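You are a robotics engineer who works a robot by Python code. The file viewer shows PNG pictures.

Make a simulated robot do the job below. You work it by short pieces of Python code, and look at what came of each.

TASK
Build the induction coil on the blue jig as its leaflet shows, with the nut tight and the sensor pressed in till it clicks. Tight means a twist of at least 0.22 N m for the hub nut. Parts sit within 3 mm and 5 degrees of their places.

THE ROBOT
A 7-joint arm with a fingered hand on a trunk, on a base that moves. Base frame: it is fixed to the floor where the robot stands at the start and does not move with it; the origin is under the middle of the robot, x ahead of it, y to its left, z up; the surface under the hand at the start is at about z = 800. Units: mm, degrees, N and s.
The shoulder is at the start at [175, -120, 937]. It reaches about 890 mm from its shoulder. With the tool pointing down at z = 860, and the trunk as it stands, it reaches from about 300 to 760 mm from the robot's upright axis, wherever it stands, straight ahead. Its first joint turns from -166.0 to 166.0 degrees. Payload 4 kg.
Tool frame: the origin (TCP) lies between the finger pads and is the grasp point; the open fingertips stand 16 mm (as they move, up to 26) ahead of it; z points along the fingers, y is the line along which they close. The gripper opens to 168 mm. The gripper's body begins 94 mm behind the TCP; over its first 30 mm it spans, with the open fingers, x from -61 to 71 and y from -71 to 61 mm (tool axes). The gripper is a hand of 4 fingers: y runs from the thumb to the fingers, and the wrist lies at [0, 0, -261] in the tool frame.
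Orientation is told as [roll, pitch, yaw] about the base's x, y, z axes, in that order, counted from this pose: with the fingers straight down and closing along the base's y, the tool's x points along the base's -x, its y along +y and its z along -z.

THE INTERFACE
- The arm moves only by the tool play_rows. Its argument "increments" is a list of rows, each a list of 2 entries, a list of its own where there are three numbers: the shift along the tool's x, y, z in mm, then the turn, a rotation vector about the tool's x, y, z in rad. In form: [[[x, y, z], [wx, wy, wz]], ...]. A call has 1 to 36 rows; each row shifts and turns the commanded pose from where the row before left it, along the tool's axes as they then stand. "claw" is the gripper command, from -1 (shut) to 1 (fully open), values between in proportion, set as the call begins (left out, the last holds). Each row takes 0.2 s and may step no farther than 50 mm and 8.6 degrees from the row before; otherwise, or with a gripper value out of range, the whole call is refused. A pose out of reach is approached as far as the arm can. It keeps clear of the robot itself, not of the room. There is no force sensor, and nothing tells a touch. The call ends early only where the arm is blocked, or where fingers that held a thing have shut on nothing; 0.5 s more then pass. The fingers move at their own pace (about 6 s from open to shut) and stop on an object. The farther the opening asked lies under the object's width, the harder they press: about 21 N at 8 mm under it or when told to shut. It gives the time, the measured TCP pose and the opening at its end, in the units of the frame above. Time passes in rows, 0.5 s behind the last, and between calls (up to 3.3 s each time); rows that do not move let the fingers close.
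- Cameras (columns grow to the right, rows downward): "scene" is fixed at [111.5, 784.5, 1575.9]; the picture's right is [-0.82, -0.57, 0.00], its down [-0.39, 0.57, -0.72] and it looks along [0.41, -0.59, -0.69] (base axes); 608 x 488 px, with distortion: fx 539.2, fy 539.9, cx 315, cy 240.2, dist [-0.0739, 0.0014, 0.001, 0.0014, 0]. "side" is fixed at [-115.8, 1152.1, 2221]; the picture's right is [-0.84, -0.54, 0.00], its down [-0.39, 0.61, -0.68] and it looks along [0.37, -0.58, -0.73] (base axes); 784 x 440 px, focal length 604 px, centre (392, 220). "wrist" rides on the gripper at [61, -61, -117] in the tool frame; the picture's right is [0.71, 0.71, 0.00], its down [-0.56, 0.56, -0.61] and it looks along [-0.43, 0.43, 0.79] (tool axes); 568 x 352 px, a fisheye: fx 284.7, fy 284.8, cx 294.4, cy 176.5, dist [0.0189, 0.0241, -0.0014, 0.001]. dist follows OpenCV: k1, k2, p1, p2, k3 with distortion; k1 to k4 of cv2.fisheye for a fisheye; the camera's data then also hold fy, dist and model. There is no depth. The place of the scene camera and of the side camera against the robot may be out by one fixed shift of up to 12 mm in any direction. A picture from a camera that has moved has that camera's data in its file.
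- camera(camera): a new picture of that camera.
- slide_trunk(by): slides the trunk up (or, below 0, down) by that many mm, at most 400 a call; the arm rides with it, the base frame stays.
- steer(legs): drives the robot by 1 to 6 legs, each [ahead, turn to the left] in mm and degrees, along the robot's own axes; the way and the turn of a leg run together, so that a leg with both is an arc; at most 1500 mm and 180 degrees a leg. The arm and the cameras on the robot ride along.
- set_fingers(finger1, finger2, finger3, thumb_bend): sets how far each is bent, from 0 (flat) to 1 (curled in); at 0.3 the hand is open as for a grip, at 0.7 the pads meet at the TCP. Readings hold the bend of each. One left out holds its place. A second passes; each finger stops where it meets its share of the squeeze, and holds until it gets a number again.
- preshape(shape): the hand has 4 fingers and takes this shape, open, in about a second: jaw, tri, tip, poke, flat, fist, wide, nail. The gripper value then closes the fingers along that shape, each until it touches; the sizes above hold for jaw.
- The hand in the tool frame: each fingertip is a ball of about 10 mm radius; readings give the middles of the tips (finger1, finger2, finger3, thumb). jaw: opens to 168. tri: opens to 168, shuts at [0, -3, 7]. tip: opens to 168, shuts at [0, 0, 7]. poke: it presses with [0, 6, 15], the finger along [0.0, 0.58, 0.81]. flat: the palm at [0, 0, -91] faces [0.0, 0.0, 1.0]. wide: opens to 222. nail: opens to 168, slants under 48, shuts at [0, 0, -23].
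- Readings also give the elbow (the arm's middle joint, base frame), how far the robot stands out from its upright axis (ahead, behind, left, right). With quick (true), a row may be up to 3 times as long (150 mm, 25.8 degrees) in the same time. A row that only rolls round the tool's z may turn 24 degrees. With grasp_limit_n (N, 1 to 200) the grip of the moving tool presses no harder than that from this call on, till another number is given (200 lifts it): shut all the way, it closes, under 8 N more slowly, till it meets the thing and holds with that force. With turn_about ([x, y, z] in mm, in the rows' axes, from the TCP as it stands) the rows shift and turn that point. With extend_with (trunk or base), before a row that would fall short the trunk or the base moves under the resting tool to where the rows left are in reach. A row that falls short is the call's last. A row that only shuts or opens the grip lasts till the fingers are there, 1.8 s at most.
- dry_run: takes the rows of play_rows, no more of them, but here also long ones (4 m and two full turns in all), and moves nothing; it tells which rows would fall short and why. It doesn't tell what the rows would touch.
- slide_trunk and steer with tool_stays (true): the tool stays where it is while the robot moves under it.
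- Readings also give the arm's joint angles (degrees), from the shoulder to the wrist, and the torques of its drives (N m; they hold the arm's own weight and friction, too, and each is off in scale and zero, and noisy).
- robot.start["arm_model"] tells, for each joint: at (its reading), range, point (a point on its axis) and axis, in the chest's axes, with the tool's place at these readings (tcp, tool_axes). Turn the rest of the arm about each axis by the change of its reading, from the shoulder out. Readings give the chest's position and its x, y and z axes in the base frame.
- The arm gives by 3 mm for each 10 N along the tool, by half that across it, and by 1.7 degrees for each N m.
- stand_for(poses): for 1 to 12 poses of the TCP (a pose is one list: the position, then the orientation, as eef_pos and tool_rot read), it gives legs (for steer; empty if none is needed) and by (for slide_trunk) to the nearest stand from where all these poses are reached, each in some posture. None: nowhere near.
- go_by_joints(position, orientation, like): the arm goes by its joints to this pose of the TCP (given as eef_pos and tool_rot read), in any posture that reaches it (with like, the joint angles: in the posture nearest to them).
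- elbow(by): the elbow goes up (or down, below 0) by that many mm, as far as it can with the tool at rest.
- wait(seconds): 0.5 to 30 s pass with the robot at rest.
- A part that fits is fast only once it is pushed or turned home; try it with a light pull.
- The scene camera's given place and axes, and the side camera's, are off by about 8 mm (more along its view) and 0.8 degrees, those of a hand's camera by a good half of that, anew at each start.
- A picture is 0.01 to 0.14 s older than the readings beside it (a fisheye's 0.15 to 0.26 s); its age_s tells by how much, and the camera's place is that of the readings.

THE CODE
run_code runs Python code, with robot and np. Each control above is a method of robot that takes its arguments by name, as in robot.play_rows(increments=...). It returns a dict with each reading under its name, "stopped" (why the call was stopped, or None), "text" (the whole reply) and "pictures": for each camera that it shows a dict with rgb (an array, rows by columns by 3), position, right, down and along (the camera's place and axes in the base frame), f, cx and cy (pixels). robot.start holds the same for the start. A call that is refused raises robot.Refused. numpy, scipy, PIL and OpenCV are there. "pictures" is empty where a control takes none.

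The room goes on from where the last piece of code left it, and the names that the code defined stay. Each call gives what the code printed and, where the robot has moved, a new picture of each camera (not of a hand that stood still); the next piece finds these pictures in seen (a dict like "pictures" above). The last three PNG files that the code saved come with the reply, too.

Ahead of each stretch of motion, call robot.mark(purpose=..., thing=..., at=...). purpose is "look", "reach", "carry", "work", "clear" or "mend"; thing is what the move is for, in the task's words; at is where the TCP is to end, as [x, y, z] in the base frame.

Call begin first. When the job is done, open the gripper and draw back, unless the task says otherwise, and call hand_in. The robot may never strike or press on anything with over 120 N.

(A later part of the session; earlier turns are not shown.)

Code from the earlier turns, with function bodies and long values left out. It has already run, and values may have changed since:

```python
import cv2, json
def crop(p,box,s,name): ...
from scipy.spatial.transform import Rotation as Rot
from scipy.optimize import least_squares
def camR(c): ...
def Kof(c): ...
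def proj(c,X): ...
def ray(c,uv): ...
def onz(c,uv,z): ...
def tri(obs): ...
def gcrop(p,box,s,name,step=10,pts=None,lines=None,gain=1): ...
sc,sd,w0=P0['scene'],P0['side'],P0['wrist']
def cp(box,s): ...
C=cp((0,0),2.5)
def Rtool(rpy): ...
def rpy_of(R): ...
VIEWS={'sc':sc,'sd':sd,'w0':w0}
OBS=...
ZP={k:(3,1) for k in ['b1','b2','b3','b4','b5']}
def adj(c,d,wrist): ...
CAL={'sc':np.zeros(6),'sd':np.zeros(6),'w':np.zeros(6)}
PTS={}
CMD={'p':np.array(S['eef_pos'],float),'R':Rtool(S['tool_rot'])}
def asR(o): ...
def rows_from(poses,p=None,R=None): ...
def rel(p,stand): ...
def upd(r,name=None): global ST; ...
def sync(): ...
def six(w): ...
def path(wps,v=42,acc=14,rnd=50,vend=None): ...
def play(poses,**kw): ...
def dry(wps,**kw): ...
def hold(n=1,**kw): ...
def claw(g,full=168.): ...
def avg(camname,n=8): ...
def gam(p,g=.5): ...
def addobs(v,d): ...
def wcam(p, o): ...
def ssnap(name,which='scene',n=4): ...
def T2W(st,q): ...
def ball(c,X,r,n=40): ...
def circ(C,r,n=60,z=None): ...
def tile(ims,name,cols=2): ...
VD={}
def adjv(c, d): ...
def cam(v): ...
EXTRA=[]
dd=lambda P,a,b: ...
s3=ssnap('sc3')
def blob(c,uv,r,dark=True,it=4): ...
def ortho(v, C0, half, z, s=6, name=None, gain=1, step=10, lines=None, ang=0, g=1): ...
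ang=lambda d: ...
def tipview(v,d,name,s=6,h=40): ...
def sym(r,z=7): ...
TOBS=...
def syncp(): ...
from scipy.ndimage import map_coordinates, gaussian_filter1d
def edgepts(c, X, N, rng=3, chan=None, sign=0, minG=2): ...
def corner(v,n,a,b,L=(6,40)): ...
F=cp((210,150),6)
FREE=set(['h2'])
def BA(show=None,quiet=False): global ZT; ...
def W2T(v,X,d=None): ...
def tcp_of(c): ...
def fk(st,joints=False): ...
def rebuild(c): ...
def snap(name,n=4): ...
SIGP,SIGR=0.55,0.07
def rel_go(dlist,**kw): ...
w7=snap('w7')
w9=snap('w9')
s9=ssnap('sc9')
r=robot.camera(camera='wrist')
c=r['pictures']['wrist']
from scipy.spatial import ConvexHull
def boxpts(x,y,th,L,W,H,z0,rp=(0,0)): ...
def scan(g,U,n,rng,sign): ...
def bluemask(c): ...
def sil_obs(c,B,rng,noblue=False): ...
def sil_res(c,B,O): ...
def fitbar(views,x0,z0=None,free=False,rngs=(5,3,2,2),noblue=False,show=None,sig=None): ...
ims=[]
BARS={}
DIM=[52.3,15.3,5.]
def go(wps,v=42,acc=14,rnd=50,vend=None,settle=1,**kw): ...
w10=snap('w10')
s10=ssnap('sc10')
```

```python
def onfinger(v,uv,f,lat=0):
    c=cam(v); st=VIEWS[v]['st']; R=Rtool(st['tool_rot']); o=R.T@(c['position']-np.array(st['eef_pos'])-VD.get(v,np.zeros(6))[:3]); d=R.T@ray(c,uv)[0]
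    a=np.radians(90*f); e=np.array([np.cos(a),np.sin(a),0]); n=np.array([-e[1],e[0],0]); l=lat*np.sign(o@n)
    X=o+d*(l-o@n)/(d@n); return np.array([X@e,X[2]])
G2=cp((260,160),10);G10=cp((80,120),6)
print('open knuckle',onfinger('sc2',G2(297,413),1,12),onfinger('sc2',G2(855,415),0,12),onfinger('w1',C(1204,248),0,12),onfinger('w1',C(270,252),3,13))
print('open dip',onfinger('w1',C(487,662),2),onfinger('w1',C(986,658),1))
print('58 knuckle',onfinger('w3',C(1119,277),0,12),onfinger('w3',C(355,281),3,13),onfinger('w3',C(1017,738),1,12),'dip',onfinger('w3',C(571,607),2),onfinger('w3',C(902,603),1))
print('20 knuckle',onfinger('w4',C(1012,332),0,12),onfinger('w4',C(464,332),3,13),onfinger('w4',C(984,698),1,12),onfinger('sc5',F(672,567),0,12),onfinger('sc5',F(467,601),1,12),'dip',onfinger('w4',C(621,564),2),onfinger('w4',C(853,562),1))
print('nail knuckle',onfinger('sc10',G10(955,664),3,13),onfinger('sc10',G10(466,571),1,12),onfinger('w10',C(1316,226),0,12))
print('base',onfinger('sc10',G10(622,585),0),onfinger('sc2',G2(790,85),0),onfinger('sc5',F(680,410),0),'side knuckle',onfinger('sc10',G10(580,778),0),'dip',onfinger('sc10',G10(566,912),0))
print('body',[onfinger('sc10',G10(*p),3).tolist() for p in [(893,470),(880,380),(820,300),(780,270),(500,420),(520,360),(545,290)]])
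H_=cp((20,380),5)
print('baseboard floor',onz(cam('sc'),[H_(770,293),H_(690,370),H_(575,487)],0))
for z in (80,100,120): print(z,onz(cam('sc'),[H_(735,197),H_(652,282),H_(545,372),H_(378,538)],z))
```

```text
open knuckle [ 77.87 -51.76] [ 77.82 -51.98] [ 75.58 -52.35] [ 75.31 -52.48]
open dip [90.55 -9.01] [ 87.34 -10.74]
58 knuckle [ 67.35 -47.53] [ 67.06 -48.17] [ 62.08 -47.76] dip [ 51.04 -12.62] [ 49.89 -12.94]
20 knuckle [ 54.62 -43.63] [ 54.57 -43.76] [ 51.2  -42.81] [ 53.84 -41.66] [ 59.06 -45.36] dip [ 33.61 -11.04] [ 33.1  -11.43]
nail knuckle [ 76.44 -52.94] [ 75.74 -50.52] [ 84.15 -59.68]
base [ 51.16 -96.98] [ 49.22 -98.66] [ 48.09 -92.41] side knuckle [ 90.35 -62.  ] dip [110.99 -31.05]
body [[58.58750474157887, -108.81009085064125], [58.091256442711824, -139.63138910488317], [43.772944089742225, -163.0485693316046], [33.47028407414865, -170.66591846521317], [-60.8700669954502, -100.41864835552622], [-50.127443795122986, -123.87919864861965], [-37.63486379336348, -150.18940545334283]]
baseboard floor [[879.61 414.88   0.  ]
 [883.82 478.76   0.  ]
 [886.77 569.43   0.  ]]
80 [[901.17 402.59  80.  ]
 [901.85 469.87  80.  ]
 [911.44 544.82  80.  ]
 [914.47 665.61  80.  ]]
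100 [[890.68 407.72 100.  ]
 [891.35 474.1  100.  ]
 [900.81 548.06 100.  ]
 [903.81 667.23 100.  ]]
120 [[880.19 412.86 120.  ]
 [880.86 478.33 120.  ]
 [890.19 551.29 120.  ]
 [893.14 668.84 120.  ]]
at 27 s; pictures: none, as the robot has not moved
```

```python
# refine calibration with settled views
corner('w9','J4','J1','J3',(5,40)); corner('w9','J3','J2','J4',(8,40)); corner('w7','J1','J2','J4',(5,30)); corner('w7','J3','J2','J4',(4,14))
addobs('w9',{'p2':blob(w9,(414,44),4,dark=False)[0],'H':blob(w9,(295,115),9)[0],'LBL':C(428,417)})
addobs('w7',{'p2':blob(w7,(458.7,72.6),5,dark=False)[0],'H':blob(w7,(295,172.5),14)[0],'p1':(130.3,78.8),'p3':(297.6,258.5)})
addobs('w10',{'H':blob(w10,(61.5,61.5),8)[0],'p3':(193.3,50.5),'st1':C(88,482)})
addobs('sc9',{'H':blob(s9,(299.3,251.4),3.8)[0]})
corner('w10','J4','J1','J3',(5,30)); del OBS['J4']['w10']
LAG={'w1':[1,-.1,0],'w2':[-.1,1,-.25],'w3':[.75,.6,-.22],'w5':[0,0,-1]}
src=None
def BA(show=None,quiet=False):
    global ZT
    names=[n for n in OBS if len(OBS[n])>1 or n in ZP or n in FREE]
    used=[v for v in VIEWS if any(v in OBS[n] for n in names)]; wv=[v for v in used if v.startswith('w')]
    X0=[PTS[n] if n in PTS else (tri([(cam(v),uv) for v,uv in OBS[n].items()])[0] if len(OBS[n])>1 else onz(cam(list(OBS[n])[0]),list(OBS[n].values())[0],ZT+ZP[n][0])[0]) for n in names]
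    x0=np.r_[CAL['sc'],CAL['sd'],CAL['w'],ZT,np.ravel([VD.get(v,np.zeros(6)) for v in wv]),np.ravel(X0)]; k0=19+6*len(wv)
    IDX={v:[i for i,n in enumerate(names) if v in OBS[n]] for v in used}; UV={v:np.array([OBS[names[i]][v] for i in IDX[v]]) for v in used}
    zi=[i for i,n in enumerate(names) if n in ZP]; zz=np.array([ZP[names[i]] for i in zi])
    def res(x,det=False):
        r=[x[0:3]/10,x[3:6]/.6,x[6:9]/10,x[9:12]/.6,x[12:15]/[3,3,7],x[15:18]/.35,[(x[18]-800)/2]]
        X=x[k0:].reshape(-1,3); out={}
        cal=lambda v:x[0:6] if v.startswith('sc') else x[6:12] if v.startswith('sd') else x[12:18]
        for v in used:
            c=VIEWS[v]
            if v in wv:
                d=x[19+6*wv.index(v):25+6*wv.index(v)]; c=adjv(c,d); dp=d[:3]; sr=np.full(3,SIGR)
                if v in LAG: u=np.array(LAG[v])/np.linalg.norm(LAG[v]); dp=dp-.8*u*(dp@u); sr[2]=.2
                r+= [dp/SIGP,d[3:]/sr]
            c=adj(c,cal(v),0)
            e=proj(c,X[IDX[v]])-UV[v]; out[v]=e; r.append((e/.3).ravel())
        for v,q,uv,sg in TOBS: r.append(((proj(adj(VIEWS[v],cal(v),0),T2W(VIEWS[v]['st'],q))-np.array(uv))/sg).ravel())
        r.append((X[zi,2]-x[18]-zz[:,0])/zz[:,1])
        P=dict(zip(names,X)); P['VD']={v:x[19+6*i:25+6*i] for i,v in enumerate(wv)}
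        for f in EXTRA: r.append(np.atleast_1d(f(P)))
        return out if det else np.concatenate(r)
    s=least_squares(res,x0,loss='soft_l1',f_scale=1.5,x_scale='jac')
    x=s.x; CAL.update(sc=x[:6],sd=x[6:12],w=x[12:18]); ZT=x[18]
    for i,v in enumerate(wv): VD[v]=x[19+6*i:25+6*i]
    for i,n in enumerate(names): PTS[n]=x[k0+3*i:k0+3+3*i]
    sdv=np.sqrt(np.diag(np.linalg.pinv(s.jac.T@s.jac)))
    print(CAL,'ZT',ZT,'rms',np.sqrt(np.mean(s.fun**2)),'sd w',sdv[12:19])
    for v,e in res(x,True).items():
        bad=[(names[IDX[v][i]],e[i].round(1).tolist()) for i in range(len(e)) if np.hypot(*e[i])>.8]
        print(' ',v,len(e),round(np.sqrt((e**2).mean()),2),bad,VD.get(v,''))
    for n in (show or []): i=names.index(n); print(n,PTS[n],sdv[k0+3*i:k0+3*i+3])
TOBS=[t for t in TOBS if t[0]!='w3']
EXTRA.append(lambda P:(W2T('w7',P['H'],P['VD']['w7'])[:2]-[-.1,0])/.4)
BA(show=['p1','p2','p3','J1','H','LBL','LTL','LBR','LTR','FBL','FTL','st1','st2','sens','coil','nut'])
def fingerpts(r):
    rs=[10,18.7,39.2,93.3]
    return np.array([47,-98]),np.array([np.interp(r,rs,[48.5,54,64,76.5]),np.interp(r,rs,[-42,-43.3,-46.5,-52])]),np.array([np.interp(r,rs,[25,33.3,50.5,89]),-11.3]),np.array([r,6.5])
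def handspheres(gap):
    Sx=[]; gs=np.broadcast_to(gap,4)
    for f in range(4):
        a=np.radians(90*f); e=np.array([np.cos(a),np.sin(a),0]); n=np.array([-e[1],e[0],0]); b,k,d,t=fingerpts(gs[f]/2+10)
        P3=lambda q:e*q[0]+[0,0,q[1]]
        for p,q,rad in ((b,k,12),(k,d,11.5),(d,t,10)):
            for s in np.linspace(0,1,8): Sx.append([*P3(p+(q-p)*s),rad,f])
        for l in (-5,5): Sx.append([*(P3(k)+l*n),12,f])
        for q,rad in (((44,-110),17),((38,-128),20),((25,-145),22)): Sx.append([*P3(q),rad,4])
        for q,rad in (((32,-112),22),((25,-135),22)): Sx.append([*((e+n)/2**.5*q[0]+[0,0,q[1]]),rad,4])
    for z in (-165,-190,-215): Sx.append([0,0,z,36,5])
    Sx.append([0,0,-261,60,6]); Sx.append([62,-62,-122,19,7]); Sx.append([45,-45,-130,10,7])
    return np.array(Sx)
def rectdist(X,o,a,b):
    la,lb=np.linalg.norm(a),np.linalg.norm(b); ea=a/la; eb=b-(b@ea)*ea; eb/=np.linalg.norm(eb); D=X-o
    return np.linalg.norm(D-np.outer(np.clip(D@ea,0,la),ea)-np.outer(np.clip(D@eb,0,lb),eb),axis=1)
def cyldist(X,c,r,h):
    dr=np.hypot(X[:,0]-c[0],X[:,1]-c[1])-r; dz=X[:,2]-800-h
    return np.where((dr<0)&(dz<0),np.maximum(dr,dz),np.hypot(np.maximum(dr,0),np.maximum(dz,0)))
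def obstacles(X):
    P=PTS; a=P['LBR']-P['LBL']
    return {'board':np.minimum(rectdist(X,P['LBL'],a,P['LTL']-P['LBL']),rectdist(X,P['LBL']+[3,0,-1.5],a,P['LTL']-P['LBL'])),'fanboard':np.minimum(rectdist(X,P['FBL'],a,P['FTL']-P['FBL']),rectdist(X,P['FBL']+[3,0,-1.5],a,P['FTL']-P['FBL'])),
      'wall':(883+.043*(X[:,1]-275))-X[:,0],'stator':np.minimum(cyldist(X,(P['st1']+P['st2'])/2,42,42),np.minimum(cyldist(X,P['st1'],9,30),cyldist(X,P['st2'],9,30))),
      'sensor':np.minimum(cyldist(X,P['sens'],10,32),cyldist(X,P['sens'],27,16)),'rotor':np.minimum(cyldist(X,[593,-412],32,55),cyldist(X,[593,-412],6,135)),'fan':np.minimum(cyldist(X,[510,-535],45,65),np.minimum(cyldist(X,[512,-487],9,135),cyldist(X,[508,-583],9,135)))}
def clear(p,o,gap,lim=40):
    Sx=handspheres(gap); X=np.array(p)+Sx[:,:3]@asR(o).T; out={}
    for k,d in obstacles(X).items():
        d=d-Sx[:,3]; i=d.argmin()
        if d[i]<lim: out[k]=(round(float(d[i]),1),int(Sx[i,4]),int(Sx[i,2]))
    out['low']=round(float((X[:,2]-Sx[:,3]).min()),1)
    return out
def clearpath(wps,gap,**kw):
    best={}
    for p,o in path(wps,**kw):
        for k,v in clear(p,o,gap).items():
            if k!='low' and (k not in best or v[0]<best[k][0]): best[k]=v+(p.round().tolist(),)
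    return best
BARS[2]=fitbar(['w9','sc9'],BARS[2]); b=BARS[2]; u=np.array([np.cos(np.radians(b[2])),np.sin(np.radians(b[2]))])
for sh in (0,4,7):
    for yaw in (-25,-29,-33): print(sh,yaw,clear([*(b[:2]+sh*u),816],yaw,36))
c=cam('sc3'); gcrop(s3,(390,60,510,160),9,'a.png',lines=[proj(c,circ(cc,r,z=800+h)) for cc,r,h in [([593,-412],32,55),([593,-412],32,0),([593,-412],6,135),([510,-535],45,65),([512,-487],9,135),([508,-583],9,135)]])
```

```text
w9 J4 [258.7  227.25] None [np.float64(0.18), np.float64(0.12)]
w9 J3 [455.66 137.81] None [np.float64(0.12), np.float64(0.05)]
w7 J1 [ 64.5 103.9] None [np.float64(0.07), np.float64(0.1)]
w7 J3 [490.15 182.19] None [np.float64(0.05), np.float64(0.09)]
w10 J4 [264.7  104.14] None [np.float64(0.2), np.float64(0.11)]
{'sc': array([-5.09, -1.25,  0.02, -0.34,  0.36, -0.67]), 'sd': array([ 5.52,  4.18,  0.83, -0.26,  0.24,  0.36]), 'w': array([-0.39, -2.06,  8.09,  0.14,  0.19,  0.5 ])} ZT 800.7665660300542 rms 0.6119541754436825 sd w [0.38 0.52 0.63 0.09 0.09 0.09 0.79]
  sc 31 0.2 [('LBL', [-0.1, 0.8])] 
  sd 28 0.23 [('LBL', [0.2, 0.9])] 
  w0 13 0.13 [] [-0.15  0.22 -0.09  0.01  0.03  0.03]
  w1 9 0.13 [] [ 1.21  0.01 -0.21 -0.   -0.   -0.15]
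  w2 8 0.18 [] [ 0.01  0.94  0.59  0.01 -0.03 -0.03]
  w3 5 0.13 [] [-0.69 -0.28  0.92 -0.03  0.02  0.03]
  w5 8 0.13 [] [ 0.73  0.19  0.32  0.    0.01 -0.32]
  sc5 3 0.24 [] 
  w7 6 0.15 [] [-0.69 -0.21 -0.86  0.01 -0.01  0.02]
  w9 5 0.13 [] [-0.   -1.11 -0.27 -0.01  0.01 -0.02]
  sc9 1 0.25 [] 
  w10 3 0.08 [] [ 0.    0.03 -0.21  0.   -0.01  0.01]
p1 [588.9  121.49 824.26] [0.4  0.43 0.7 ]
p2 [447.82 211.14 824.29] [0.46 0.45 0.7 ]
p3 [596.02 288.46 824.22] [0.37 0.37 0.7 ]
J1 [650.33  97.22 810.68] [0.62 0.5  0.73]
H [544.62 205.91 843.74] [0.35 0.39 0.71]
LBL [684.51 196.73 804.13] [0.56 0.46 0.87]
LTL [ 833.13  192.5  1066.41] [4.45 3.75 3.56]
LBR [ 666.11 -222.26  806.08] [0.83 0.63 1.14]
LTR [ 820.3  -234.64 1062.95] [3.22 4.56 2.92]
FBL [ 664.24 -321.68  806.39] [1.   0.76 1.45]
FTL [ 814.06 -328.22 1065.24] [1.25 0.82 1.06]
st1 [610.05  26.13 829.04] [0.5  0.68 0.79]
st2 [519.55   1.15 830.13] [0.62 0.71 0.9 ]
sens [ 555.22 -129.    823.81] [0.65 0.62 0.92]
coil [ 545.31 -268.48  805.55] [0.84 0.73 1.13]
nut [507.61 495.34 805.69] [1.6  1.33 2.98]
['w9', 'sc9'] [725.8  249.   109.68  52.32  15.71   5.03 800.76  -0.     0.  ] n [71, 34] med 0.10213148648787207
0 -25 {'board': (-3.8, 3, -30), 'low': 799.5}
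0 -29 {'board': (-0.9, 3, -30), 'low': 799.5}
0 -33 {'board': (1.9, 3, -25), 'low': 799.5}
4 -25 {'board': (-1.1, 3, -44), 'low': 799.5}
4 -29 {'board': (2.5, 3, -44), 'low': 799.5}
4 -33 {'board': (5.8, 3, -30), 'low': 799.5}
7 -25 {'board': (0.5, 3, -44), 'low': 799.5}
7 -29 {'board': (4.2, 3, -44), 'low': 799.5}
7 -33 {'board': (7.8, 3, -44), 'low': 799.5}
at 27 s; pictures: a.png
```

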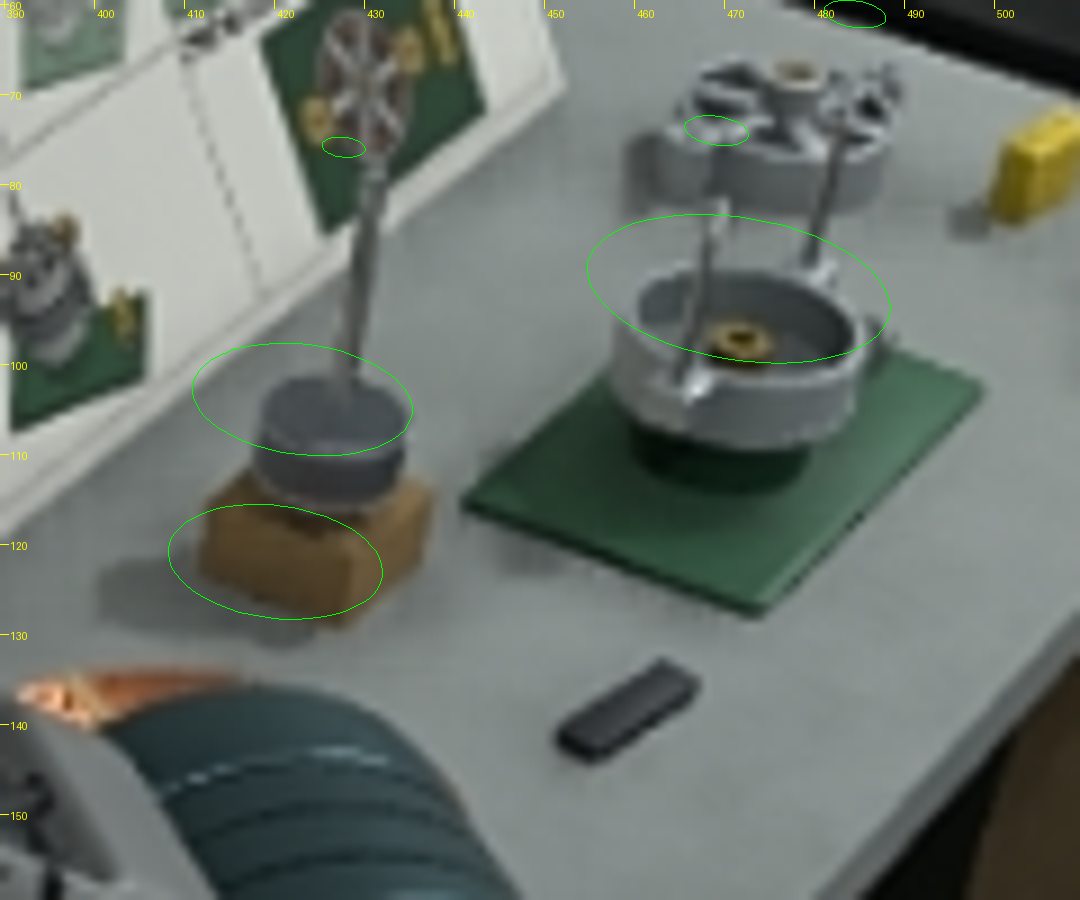

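```python
tgt=b[:2]+5*u
W_=[[705,285,890,-45],[tgt[0]-1,tgt[1]+3,852,-32]]
for g in (168,100,35): print(g,clearpath(W_,g,v=12),clear(CMD['p'],-70.2,g))
```

```text
168 {'board': (16.1, 2, -52, [712.0, 273.0, 874.0])} {'low': 888.5}
100 {'board': (7.5, 3, 6, [723.0, 257.0, 852.0])} {'low': 888.5}
35 {'board': (18.7, 3, -11, [723.0, 257.0, 852.0])} {'low': 888.5}
at 27 s; pictures: none, as the robot has not moved
```

```python
robot.mark(purpose='reach',thing='ferrite bar',at=[tgt[0],tgt[1],816])
upd(robot.preshape(shape='jaw'))
go([[705,285,890,-45],[tgt[0]-1,tgt[1]+3,853,-32]],v=11,acc=6,vend=3,claw=claw(35),settle=2)
w11=snap('w11'); s11=ssnap('sc11')
ims=[]; x=fitbar(['w11'],BARS[2],show=ims,noblue=True)
c=cam('w11'); edge=PTS['LBL']+np.outer(np.linspace(0,.5,30),PTS['LTL']-PTS['LBL'])
gcrop(w11,(0,0,568,352),2.5,'c.png',step=20,lines=[proj(c,edge)],pts=proj(c,boxpts(*x[:7])))
tile(ims,'a.png',1)
```

```text
t 27.4 stopped None pos [665.6, 329.9, 904.8] rot [0.0, 0.1, -70.1] gap 164.9 | cmd [665. 330. 905.] [  0.    0.  -70.2]
  tips [[95.1, 0.3, 6.8], [-0.3, 88.8, 8.0], [-94.1, 0.8, 6.0], [0.0, -90.9, 7.8]] bend [0.29, 0.33, 0.3, 0.31]
  q [-20.5, -31.3, 19.0, 96.0, -0.2, 65.1, 28.2] tau [1.26, 0.41, -17.58, -6.7, -0.09, 0.0, 0.03] chest [183.4, -5.5, 1017.2] [184.5, -6.2, -3.7]
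t 32.4 stopped None pos [722.8, 257.1, 852.6] rot [-0.1, 0.0, -32.2] gap 33.7 | cmd [723.11 256.71 853.  ] [  0.   0. -32.]
  tips [[27.3, -0.3, 6.3], [0.3, 26.7, 7.1], [-26.9, 0.2, 6.8], [0.2, -26.5, 7.1]] bend [0.62, 0.61, 0.62, 0.62]
  q [-8.5, -34.1, 25.3, 97.6, 0.0, 57.2, -19.1] tau [1.17, 0.45, -19.07, -6.04, 0.01, 0.01, 0.04] chest [183.4, -5.5, 1017.2] [184.5, -6.2, -3.7]
w11 pose [722.42 257.25 852.55] [ -0.11  -0.03 -32.14] minus cmd [-0.69  0.54 -0.45]
['w11'] [725.42 249.31 109.84  52.3   15.55   5.01 800.77  -0.    -0.  ] n [59] med 0.09925677655691172
at 32 s; pictures: scene, wrist, side, c.png, a.png
```

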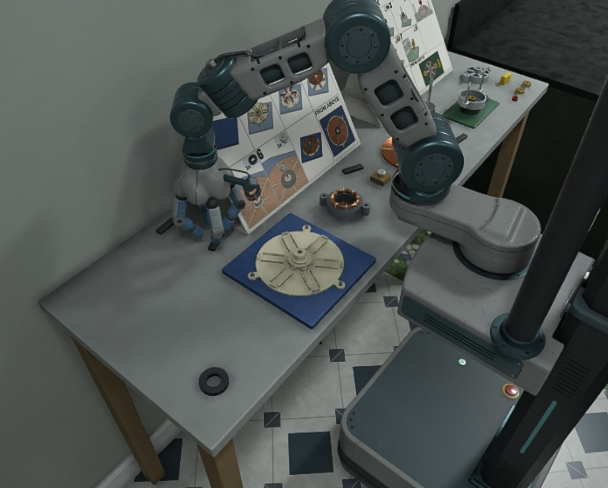

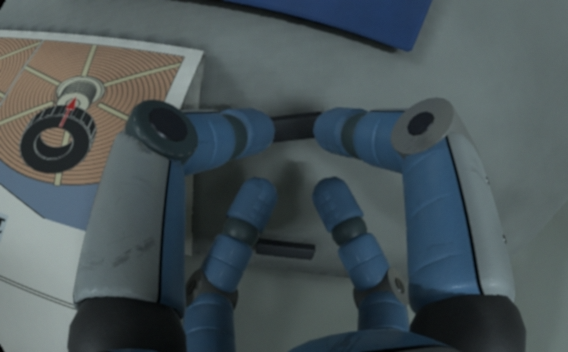

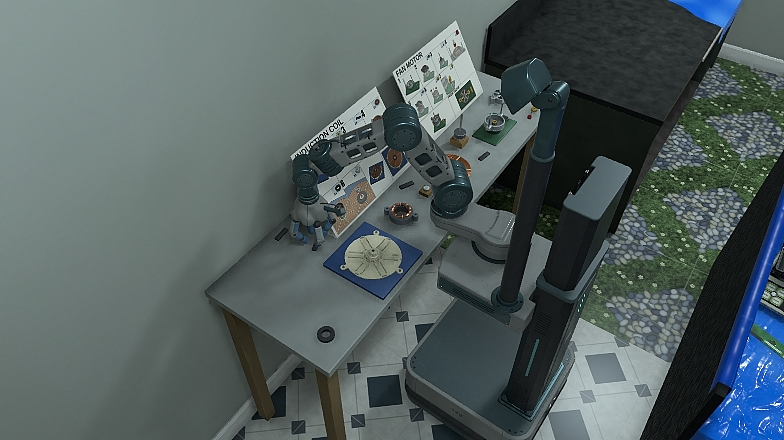

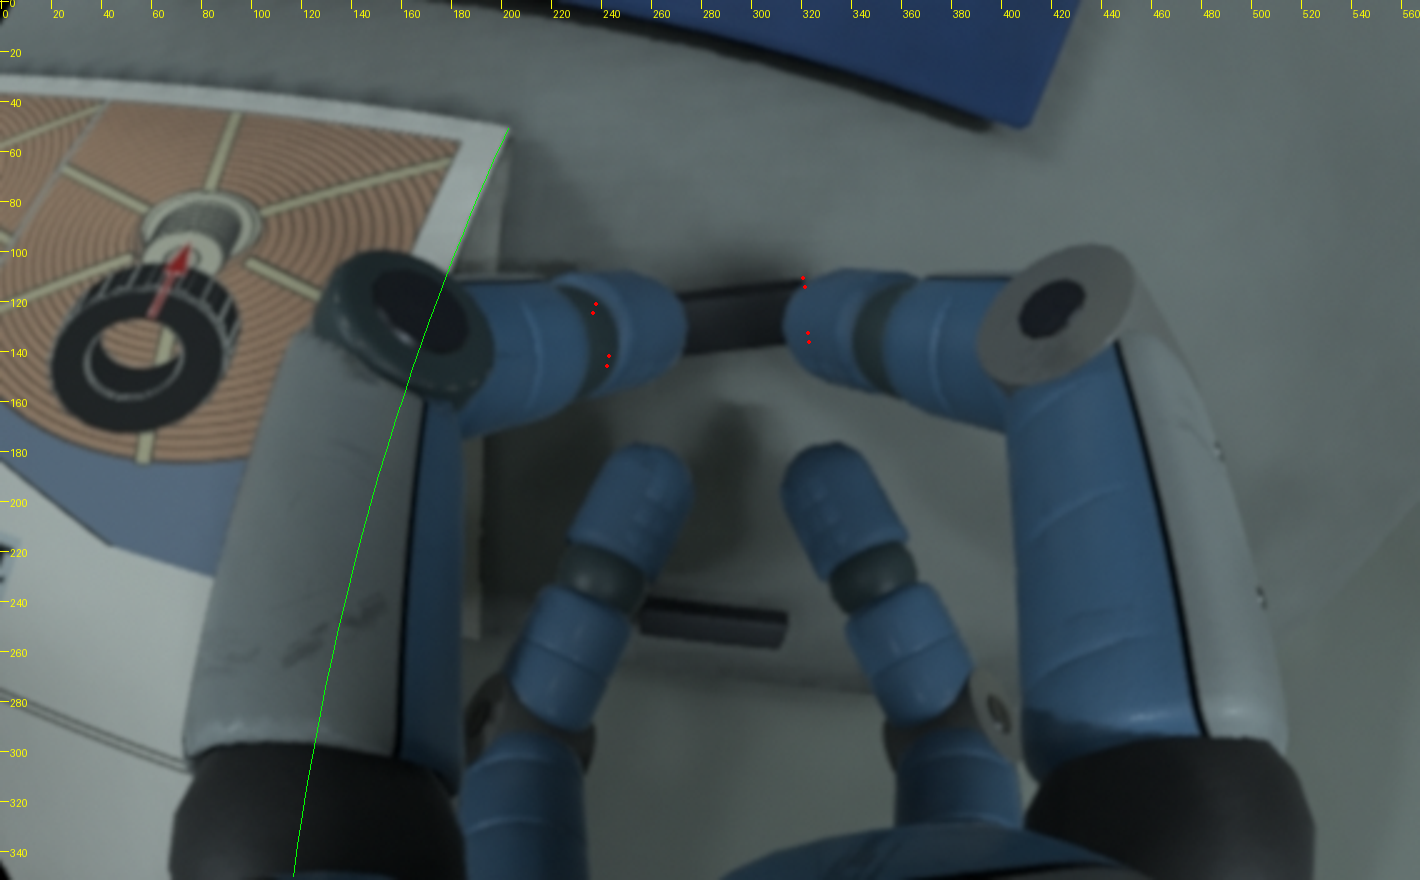

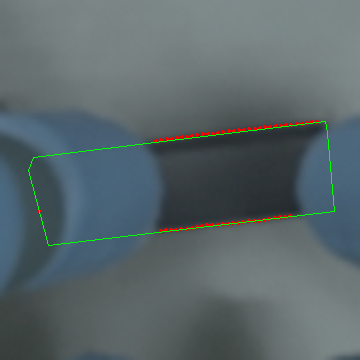

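```python
print(clear([*tgt,816],-30,34))
go([[tgt[0]+.2,tgt[1]-.1,826,-30],[tgt[0]+.2,tgt[1]-.1,816.5,-30]],v=10,acc=6,vend=2,rnd=5)
w12=snap('w12')
gcrop(w12,(150,70,440,270),5,'c.png',step=20,gain=1.5)
```

```text
{'board': (3.7, 3, -44), 'low': 799.5}
t 34.1 stopped None pos [724.4, 254.5, 818.7] rot [0.2, 0.1, -30.0] gap 33.7 | cmd [724.31 253.61 816.5 ] [  0.   0. -30.]
  tips [[26.2, 0.5, 7.0], [0.3, 26.7, 7.1], [-26.9, 0.2, 6.8], [0.2, -26.5, 7.1]] bend [0.62, 0.61, 0.62, 0.62]
  q [-7.8, -34.7, 28.9, 99.7, 0.0, 51.3, -21.5] tau [1.19, 0.5, -15.94, -4.7, -0.13, 0.13, 0.02] chest [183.1, -5.7, 1017.4] [184.5, -6.2, -3.7]
w12 pose [724.41 254.3  818.36] [  0.17  -0.01 -29.92] minus cmd [0.1  0.69 1.86]
at 34 s; pictures: scene, wrist, side, c.png
```

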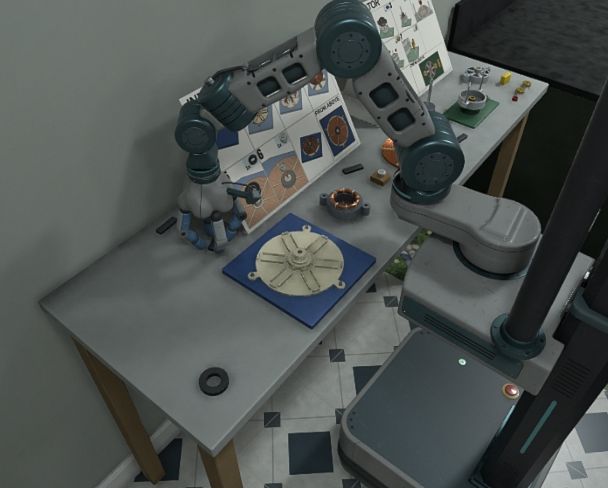

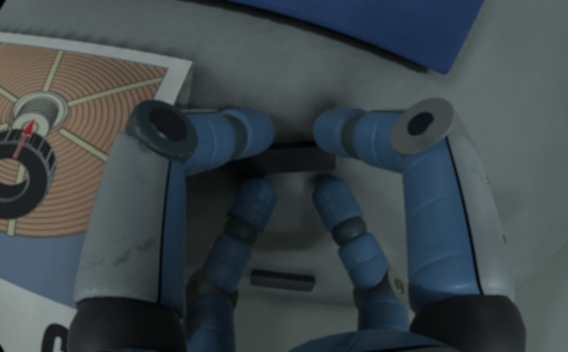

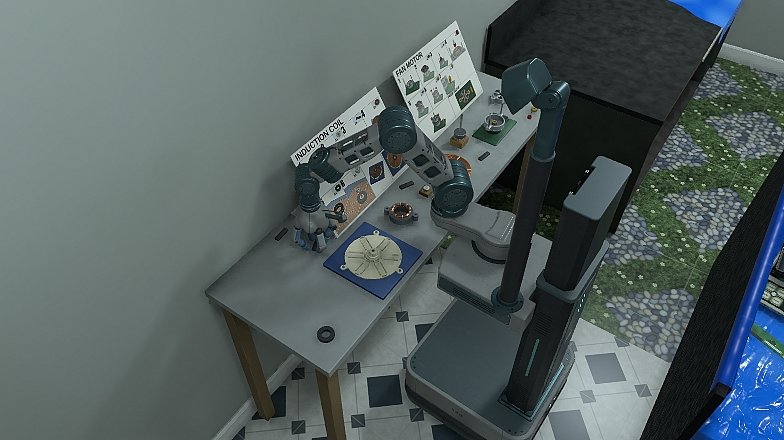

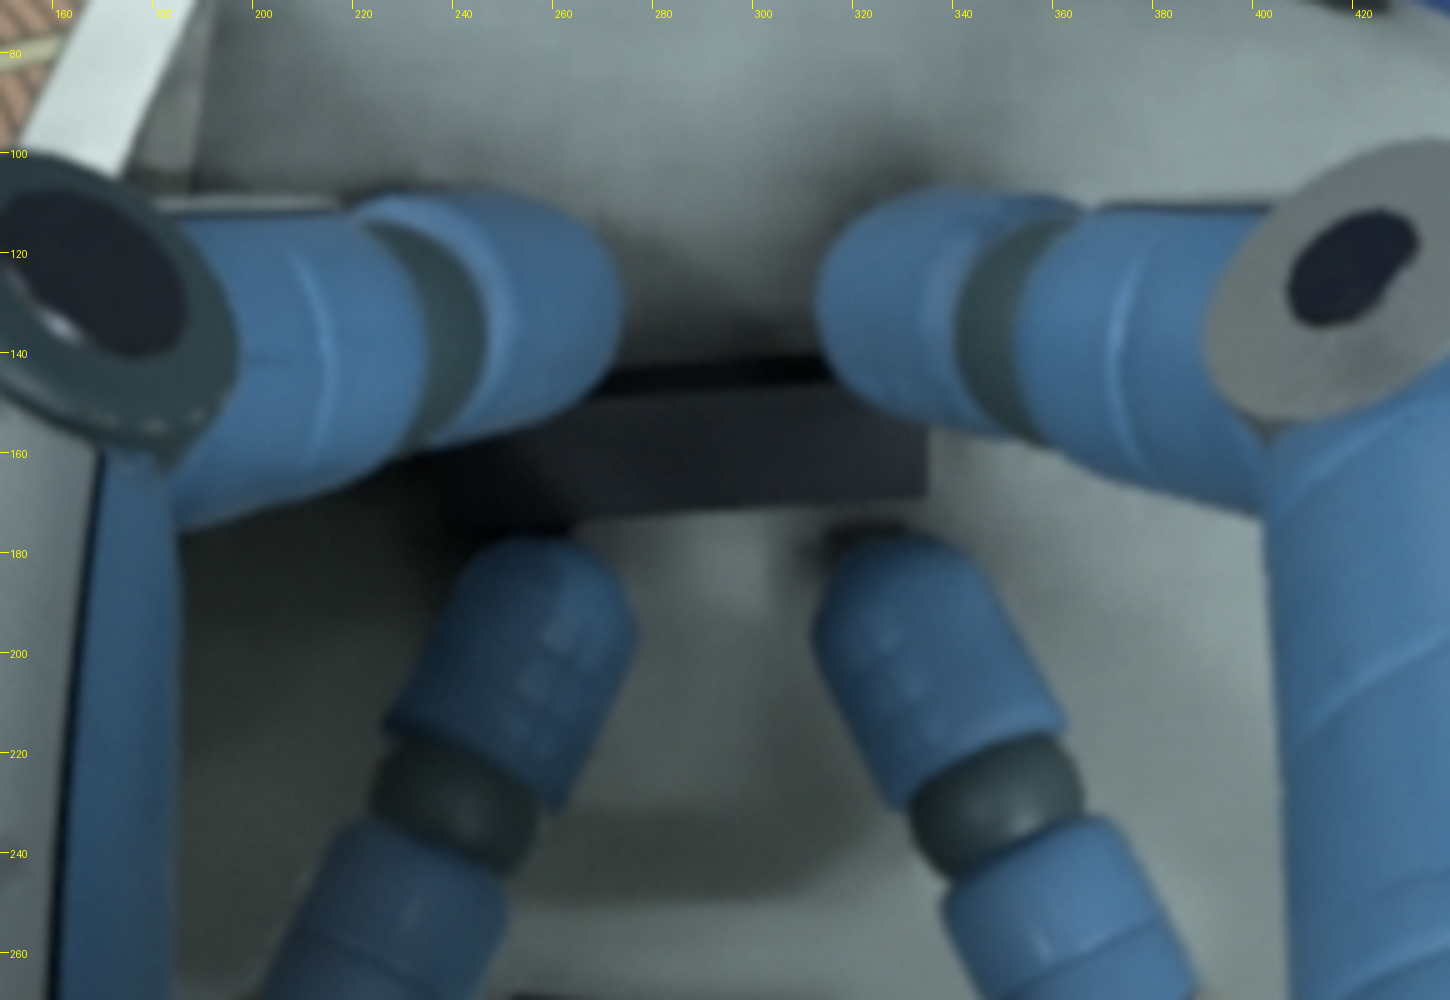

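```python
hold(1,claw=-1,grasp_limit_n=6)
w13=snap('w13')
gcrop(w13,(150,70,440,270),5,'c.png',step=20,gain=1.5)
```

```text
t 35.4 stopped None pos [724.6, 254.5, 818.3] rot [0.2, 0.0, -30.0] gap 22.7 | cmd [724.31 253.61 816.5 ] [  0.   0. -30.]
  tips [[20.5, 0.2, 5.9], [-0.1, 20.0, 5.7], [-20.7, -0.4, 6.8], [0.0, -20.5, 6.1]] bend [0.65, 0.65, 0.65, 0.65]
  q [-7.8, -34.7, 28.9, 99.7, 0.1, 51.3, -21.6] tau [1.31, 0.37, -16.59, -4.74, -0.22, 0.14, 0.02] chest [183.2, -5.6, 1017.2] [184.5, -6.2, -3.7]
w13 pose [724.57 254.3  817.91] [  0.15  -0.08 -29.9 ] minus cmd [0.26 0.69 1.41]
at 35 s; pictures: scene, wrist, side, c.png
```

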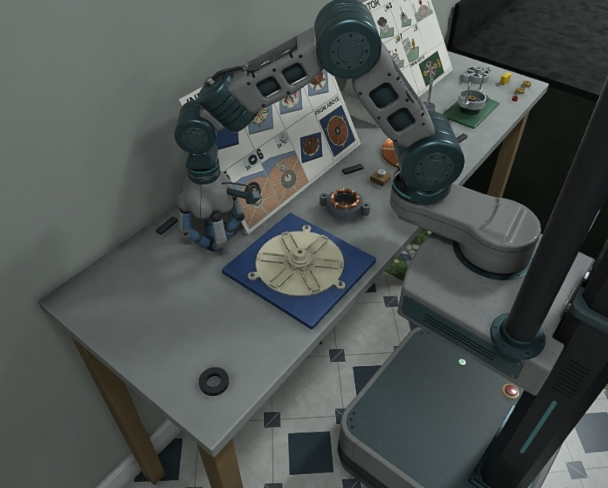

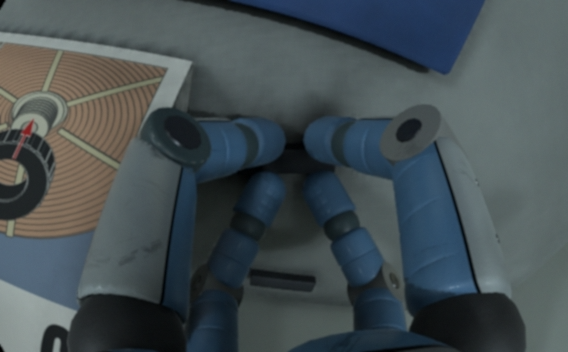

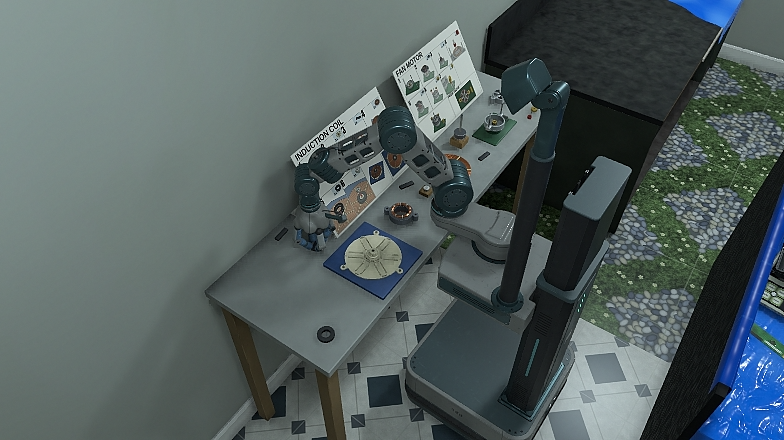

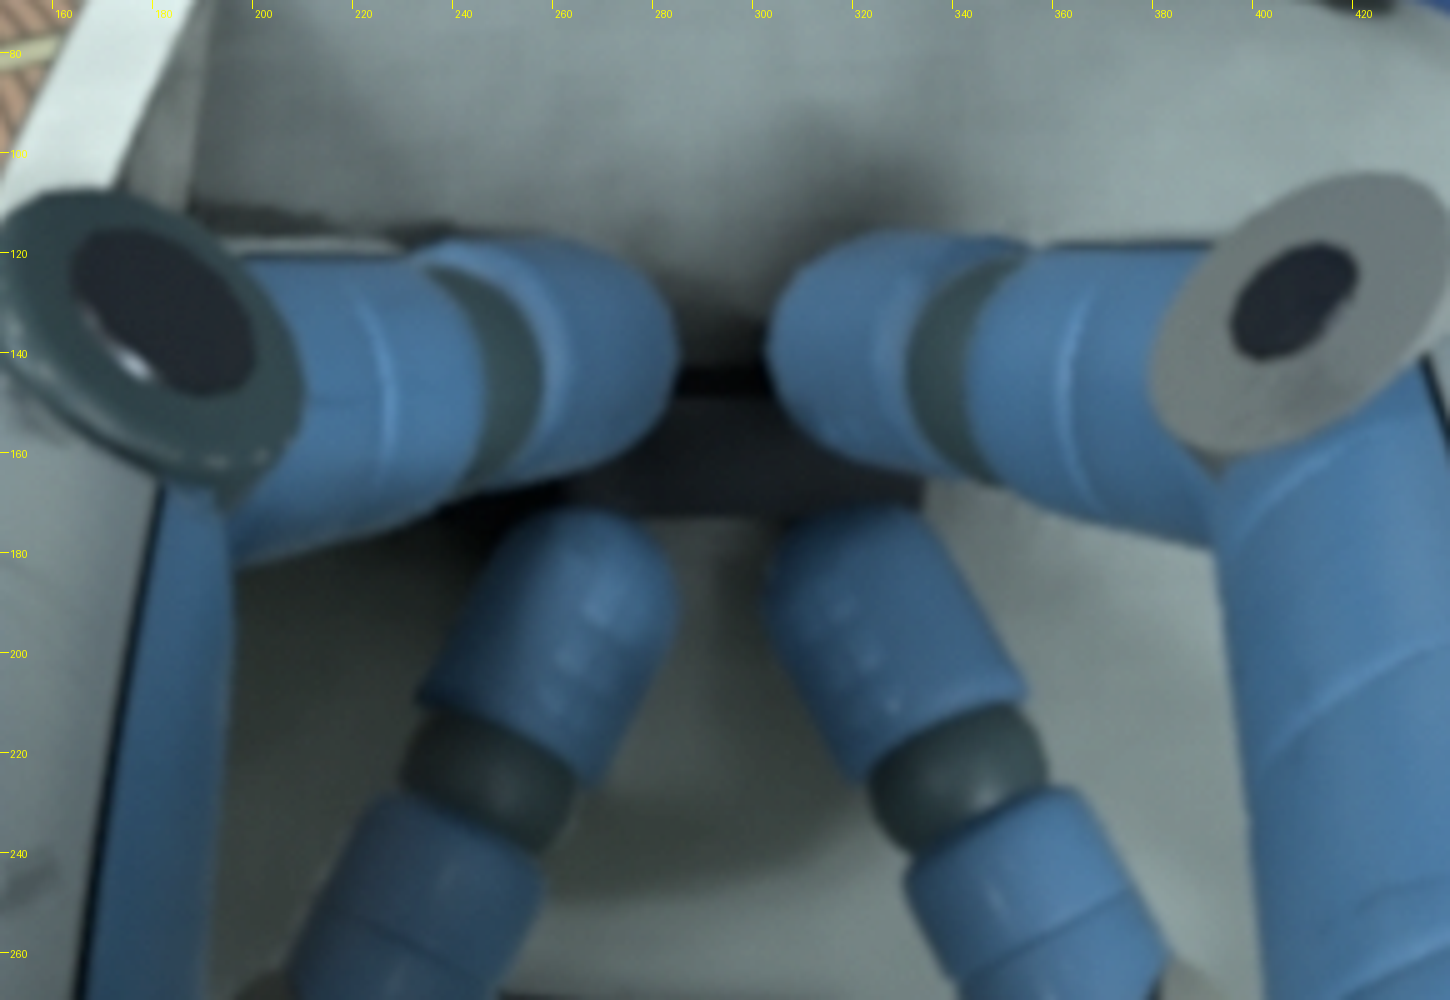

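```python
robot.mark(purpose='carry',thing='ferrite bar',at=[547,259,833])
rel_go([[0,0,12,0]],v=6,acc=3,vend=6)
w14=snap('w14'); s14=ssnap('sc14')
gcrop(w14,(150,70,440,270),5,'c.png',step=20,gain=1.5)
gcrop(s14,(170,190,260,270),10,'b.png',gain=1.5)
```

```text
t 36.6 stopped None pos [723.6, 254.9, 829.5] rot [0.1, 0.1, -30.0] gap 21.3 | cmd [724.31 253.61 828.5 ] [  0.   0. -30.]
  tips [[16.9, 0.2, 5.9], [0.9, 16.6, 5.1], [-16.5, 0.0, 5.4], [-0.7, -16.6, 4.7]] bend [0.67, 0.68, 0.68, 0.65]
  q [-7.9, -34.5, 27.7, 99.3, 0.0, 53.0, -21.5] tau [0.93, 0.68, -19.95, -6.4, -0.05, 0.09, -0.02] chest [183.4, -5.5, 1017.2] [184.5, -6.2, -3.7]
w14 pose [724.   254.82 829.11] [  0.09  -0.   -29.92] minus cmd [-0.31  1.21  0.61]
at 37 s; pictures: scene, wrist, side, c.png, b.png
```

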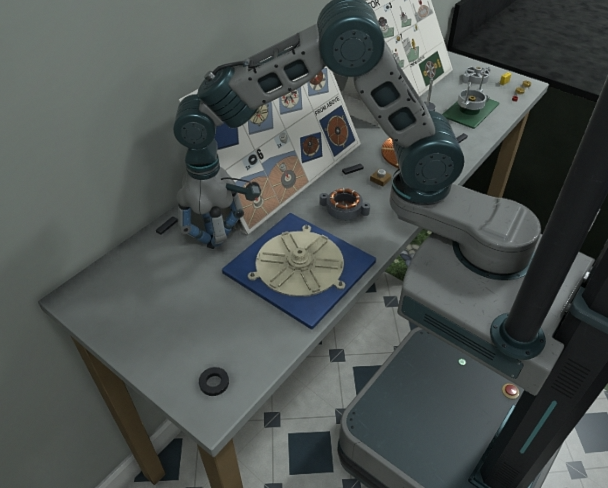

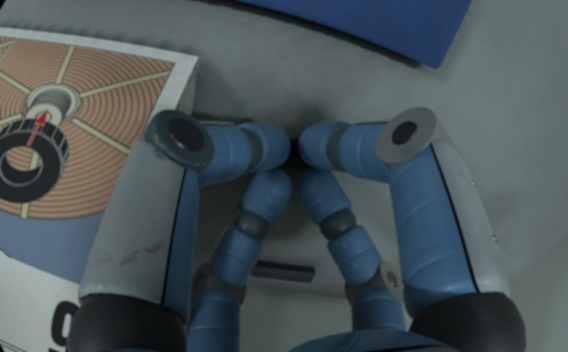

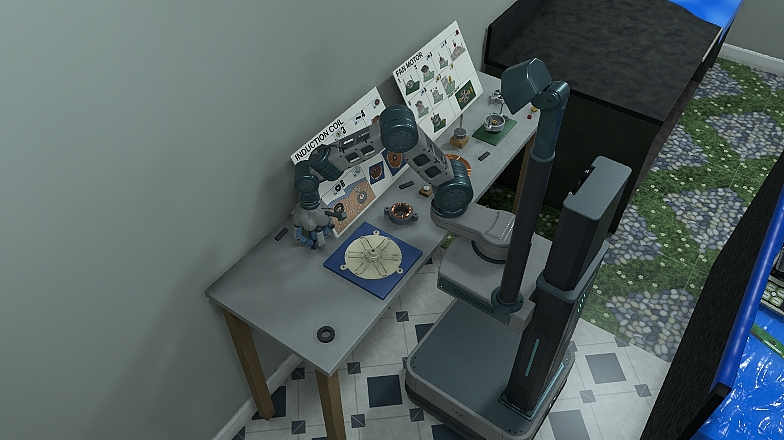

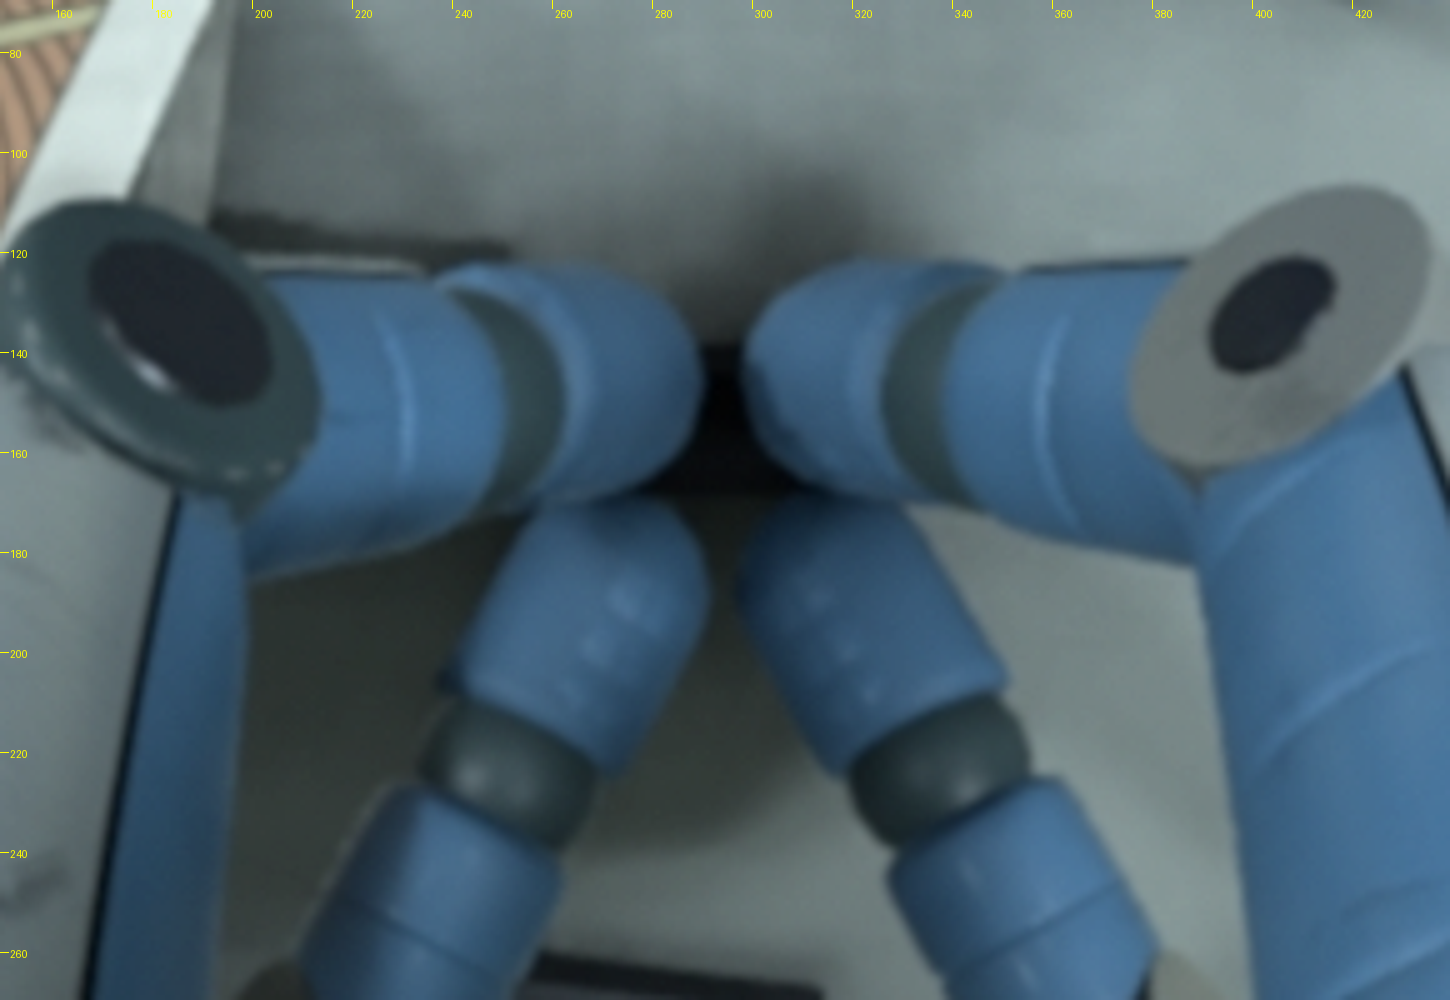

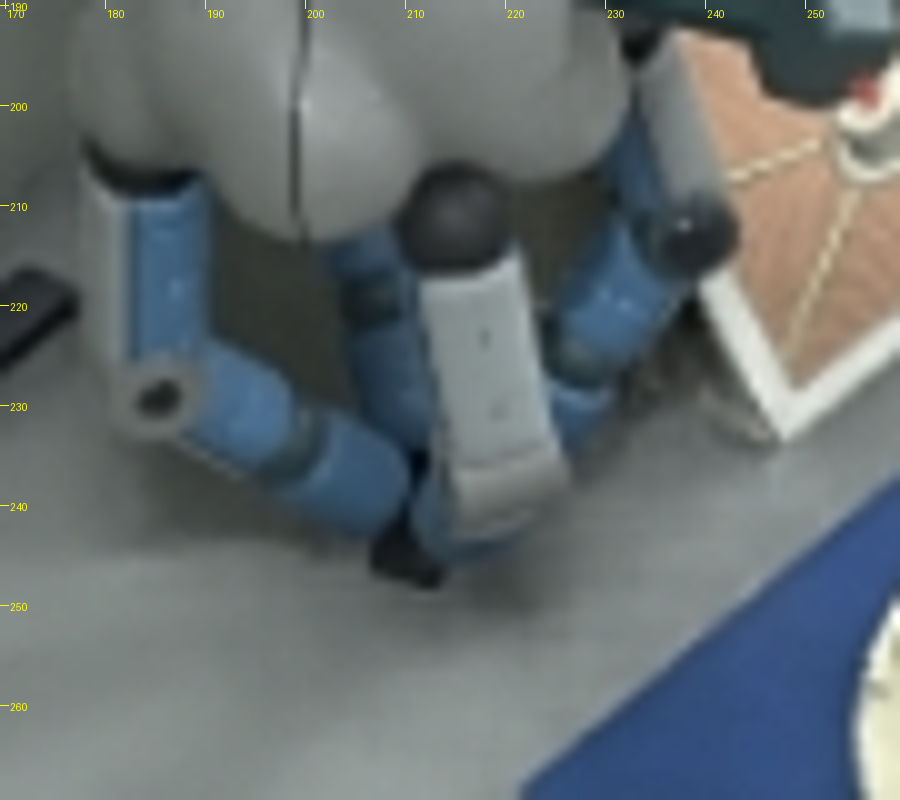

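```python
upd(robot.wait(seconds=1.5))
w15=snap('w15'); s15=ssnap('sc15')
gcrop(gam(w15,.6),(220,100,370,220),8,'c.png',step=20)
gcrop(s15,(170,190,260,270),10,'b.png',gain=1.5)
```

```text
t 38.1 stopped None pos [723.6, 254.9, 829.7] rot [0.1, 0.1, -30.0] gap 21.3 | cmd [724.31 253.61 828.5 ] [  0.   0. -30.]
  tips [[16.9, 0.2, 5.9], [0.9, 16.6, 5.1], [-16.5, 0.0, 5.4], [-0.7, -16.6, 4.7]] bend [0.67, 0.68, 0.68, 0.65]
  q [-7.9, -34.5, 27.7, 99.2, 0.0, 53.1, -21.5] tau [1.23, 0.35, -19.52, -6.25, -0.03, -0.03, 0.01] chest [183.4, -5.5, 1017.2] [184.5, -6.2, -3.7]
w15 pose [724.01 254.87 829.26] [  0.09  -0.   -29.92] minus cmd [-0.3   1.26  0.76]
at 38 s; pictures: scene, wrist, side, c.png, b.png
```

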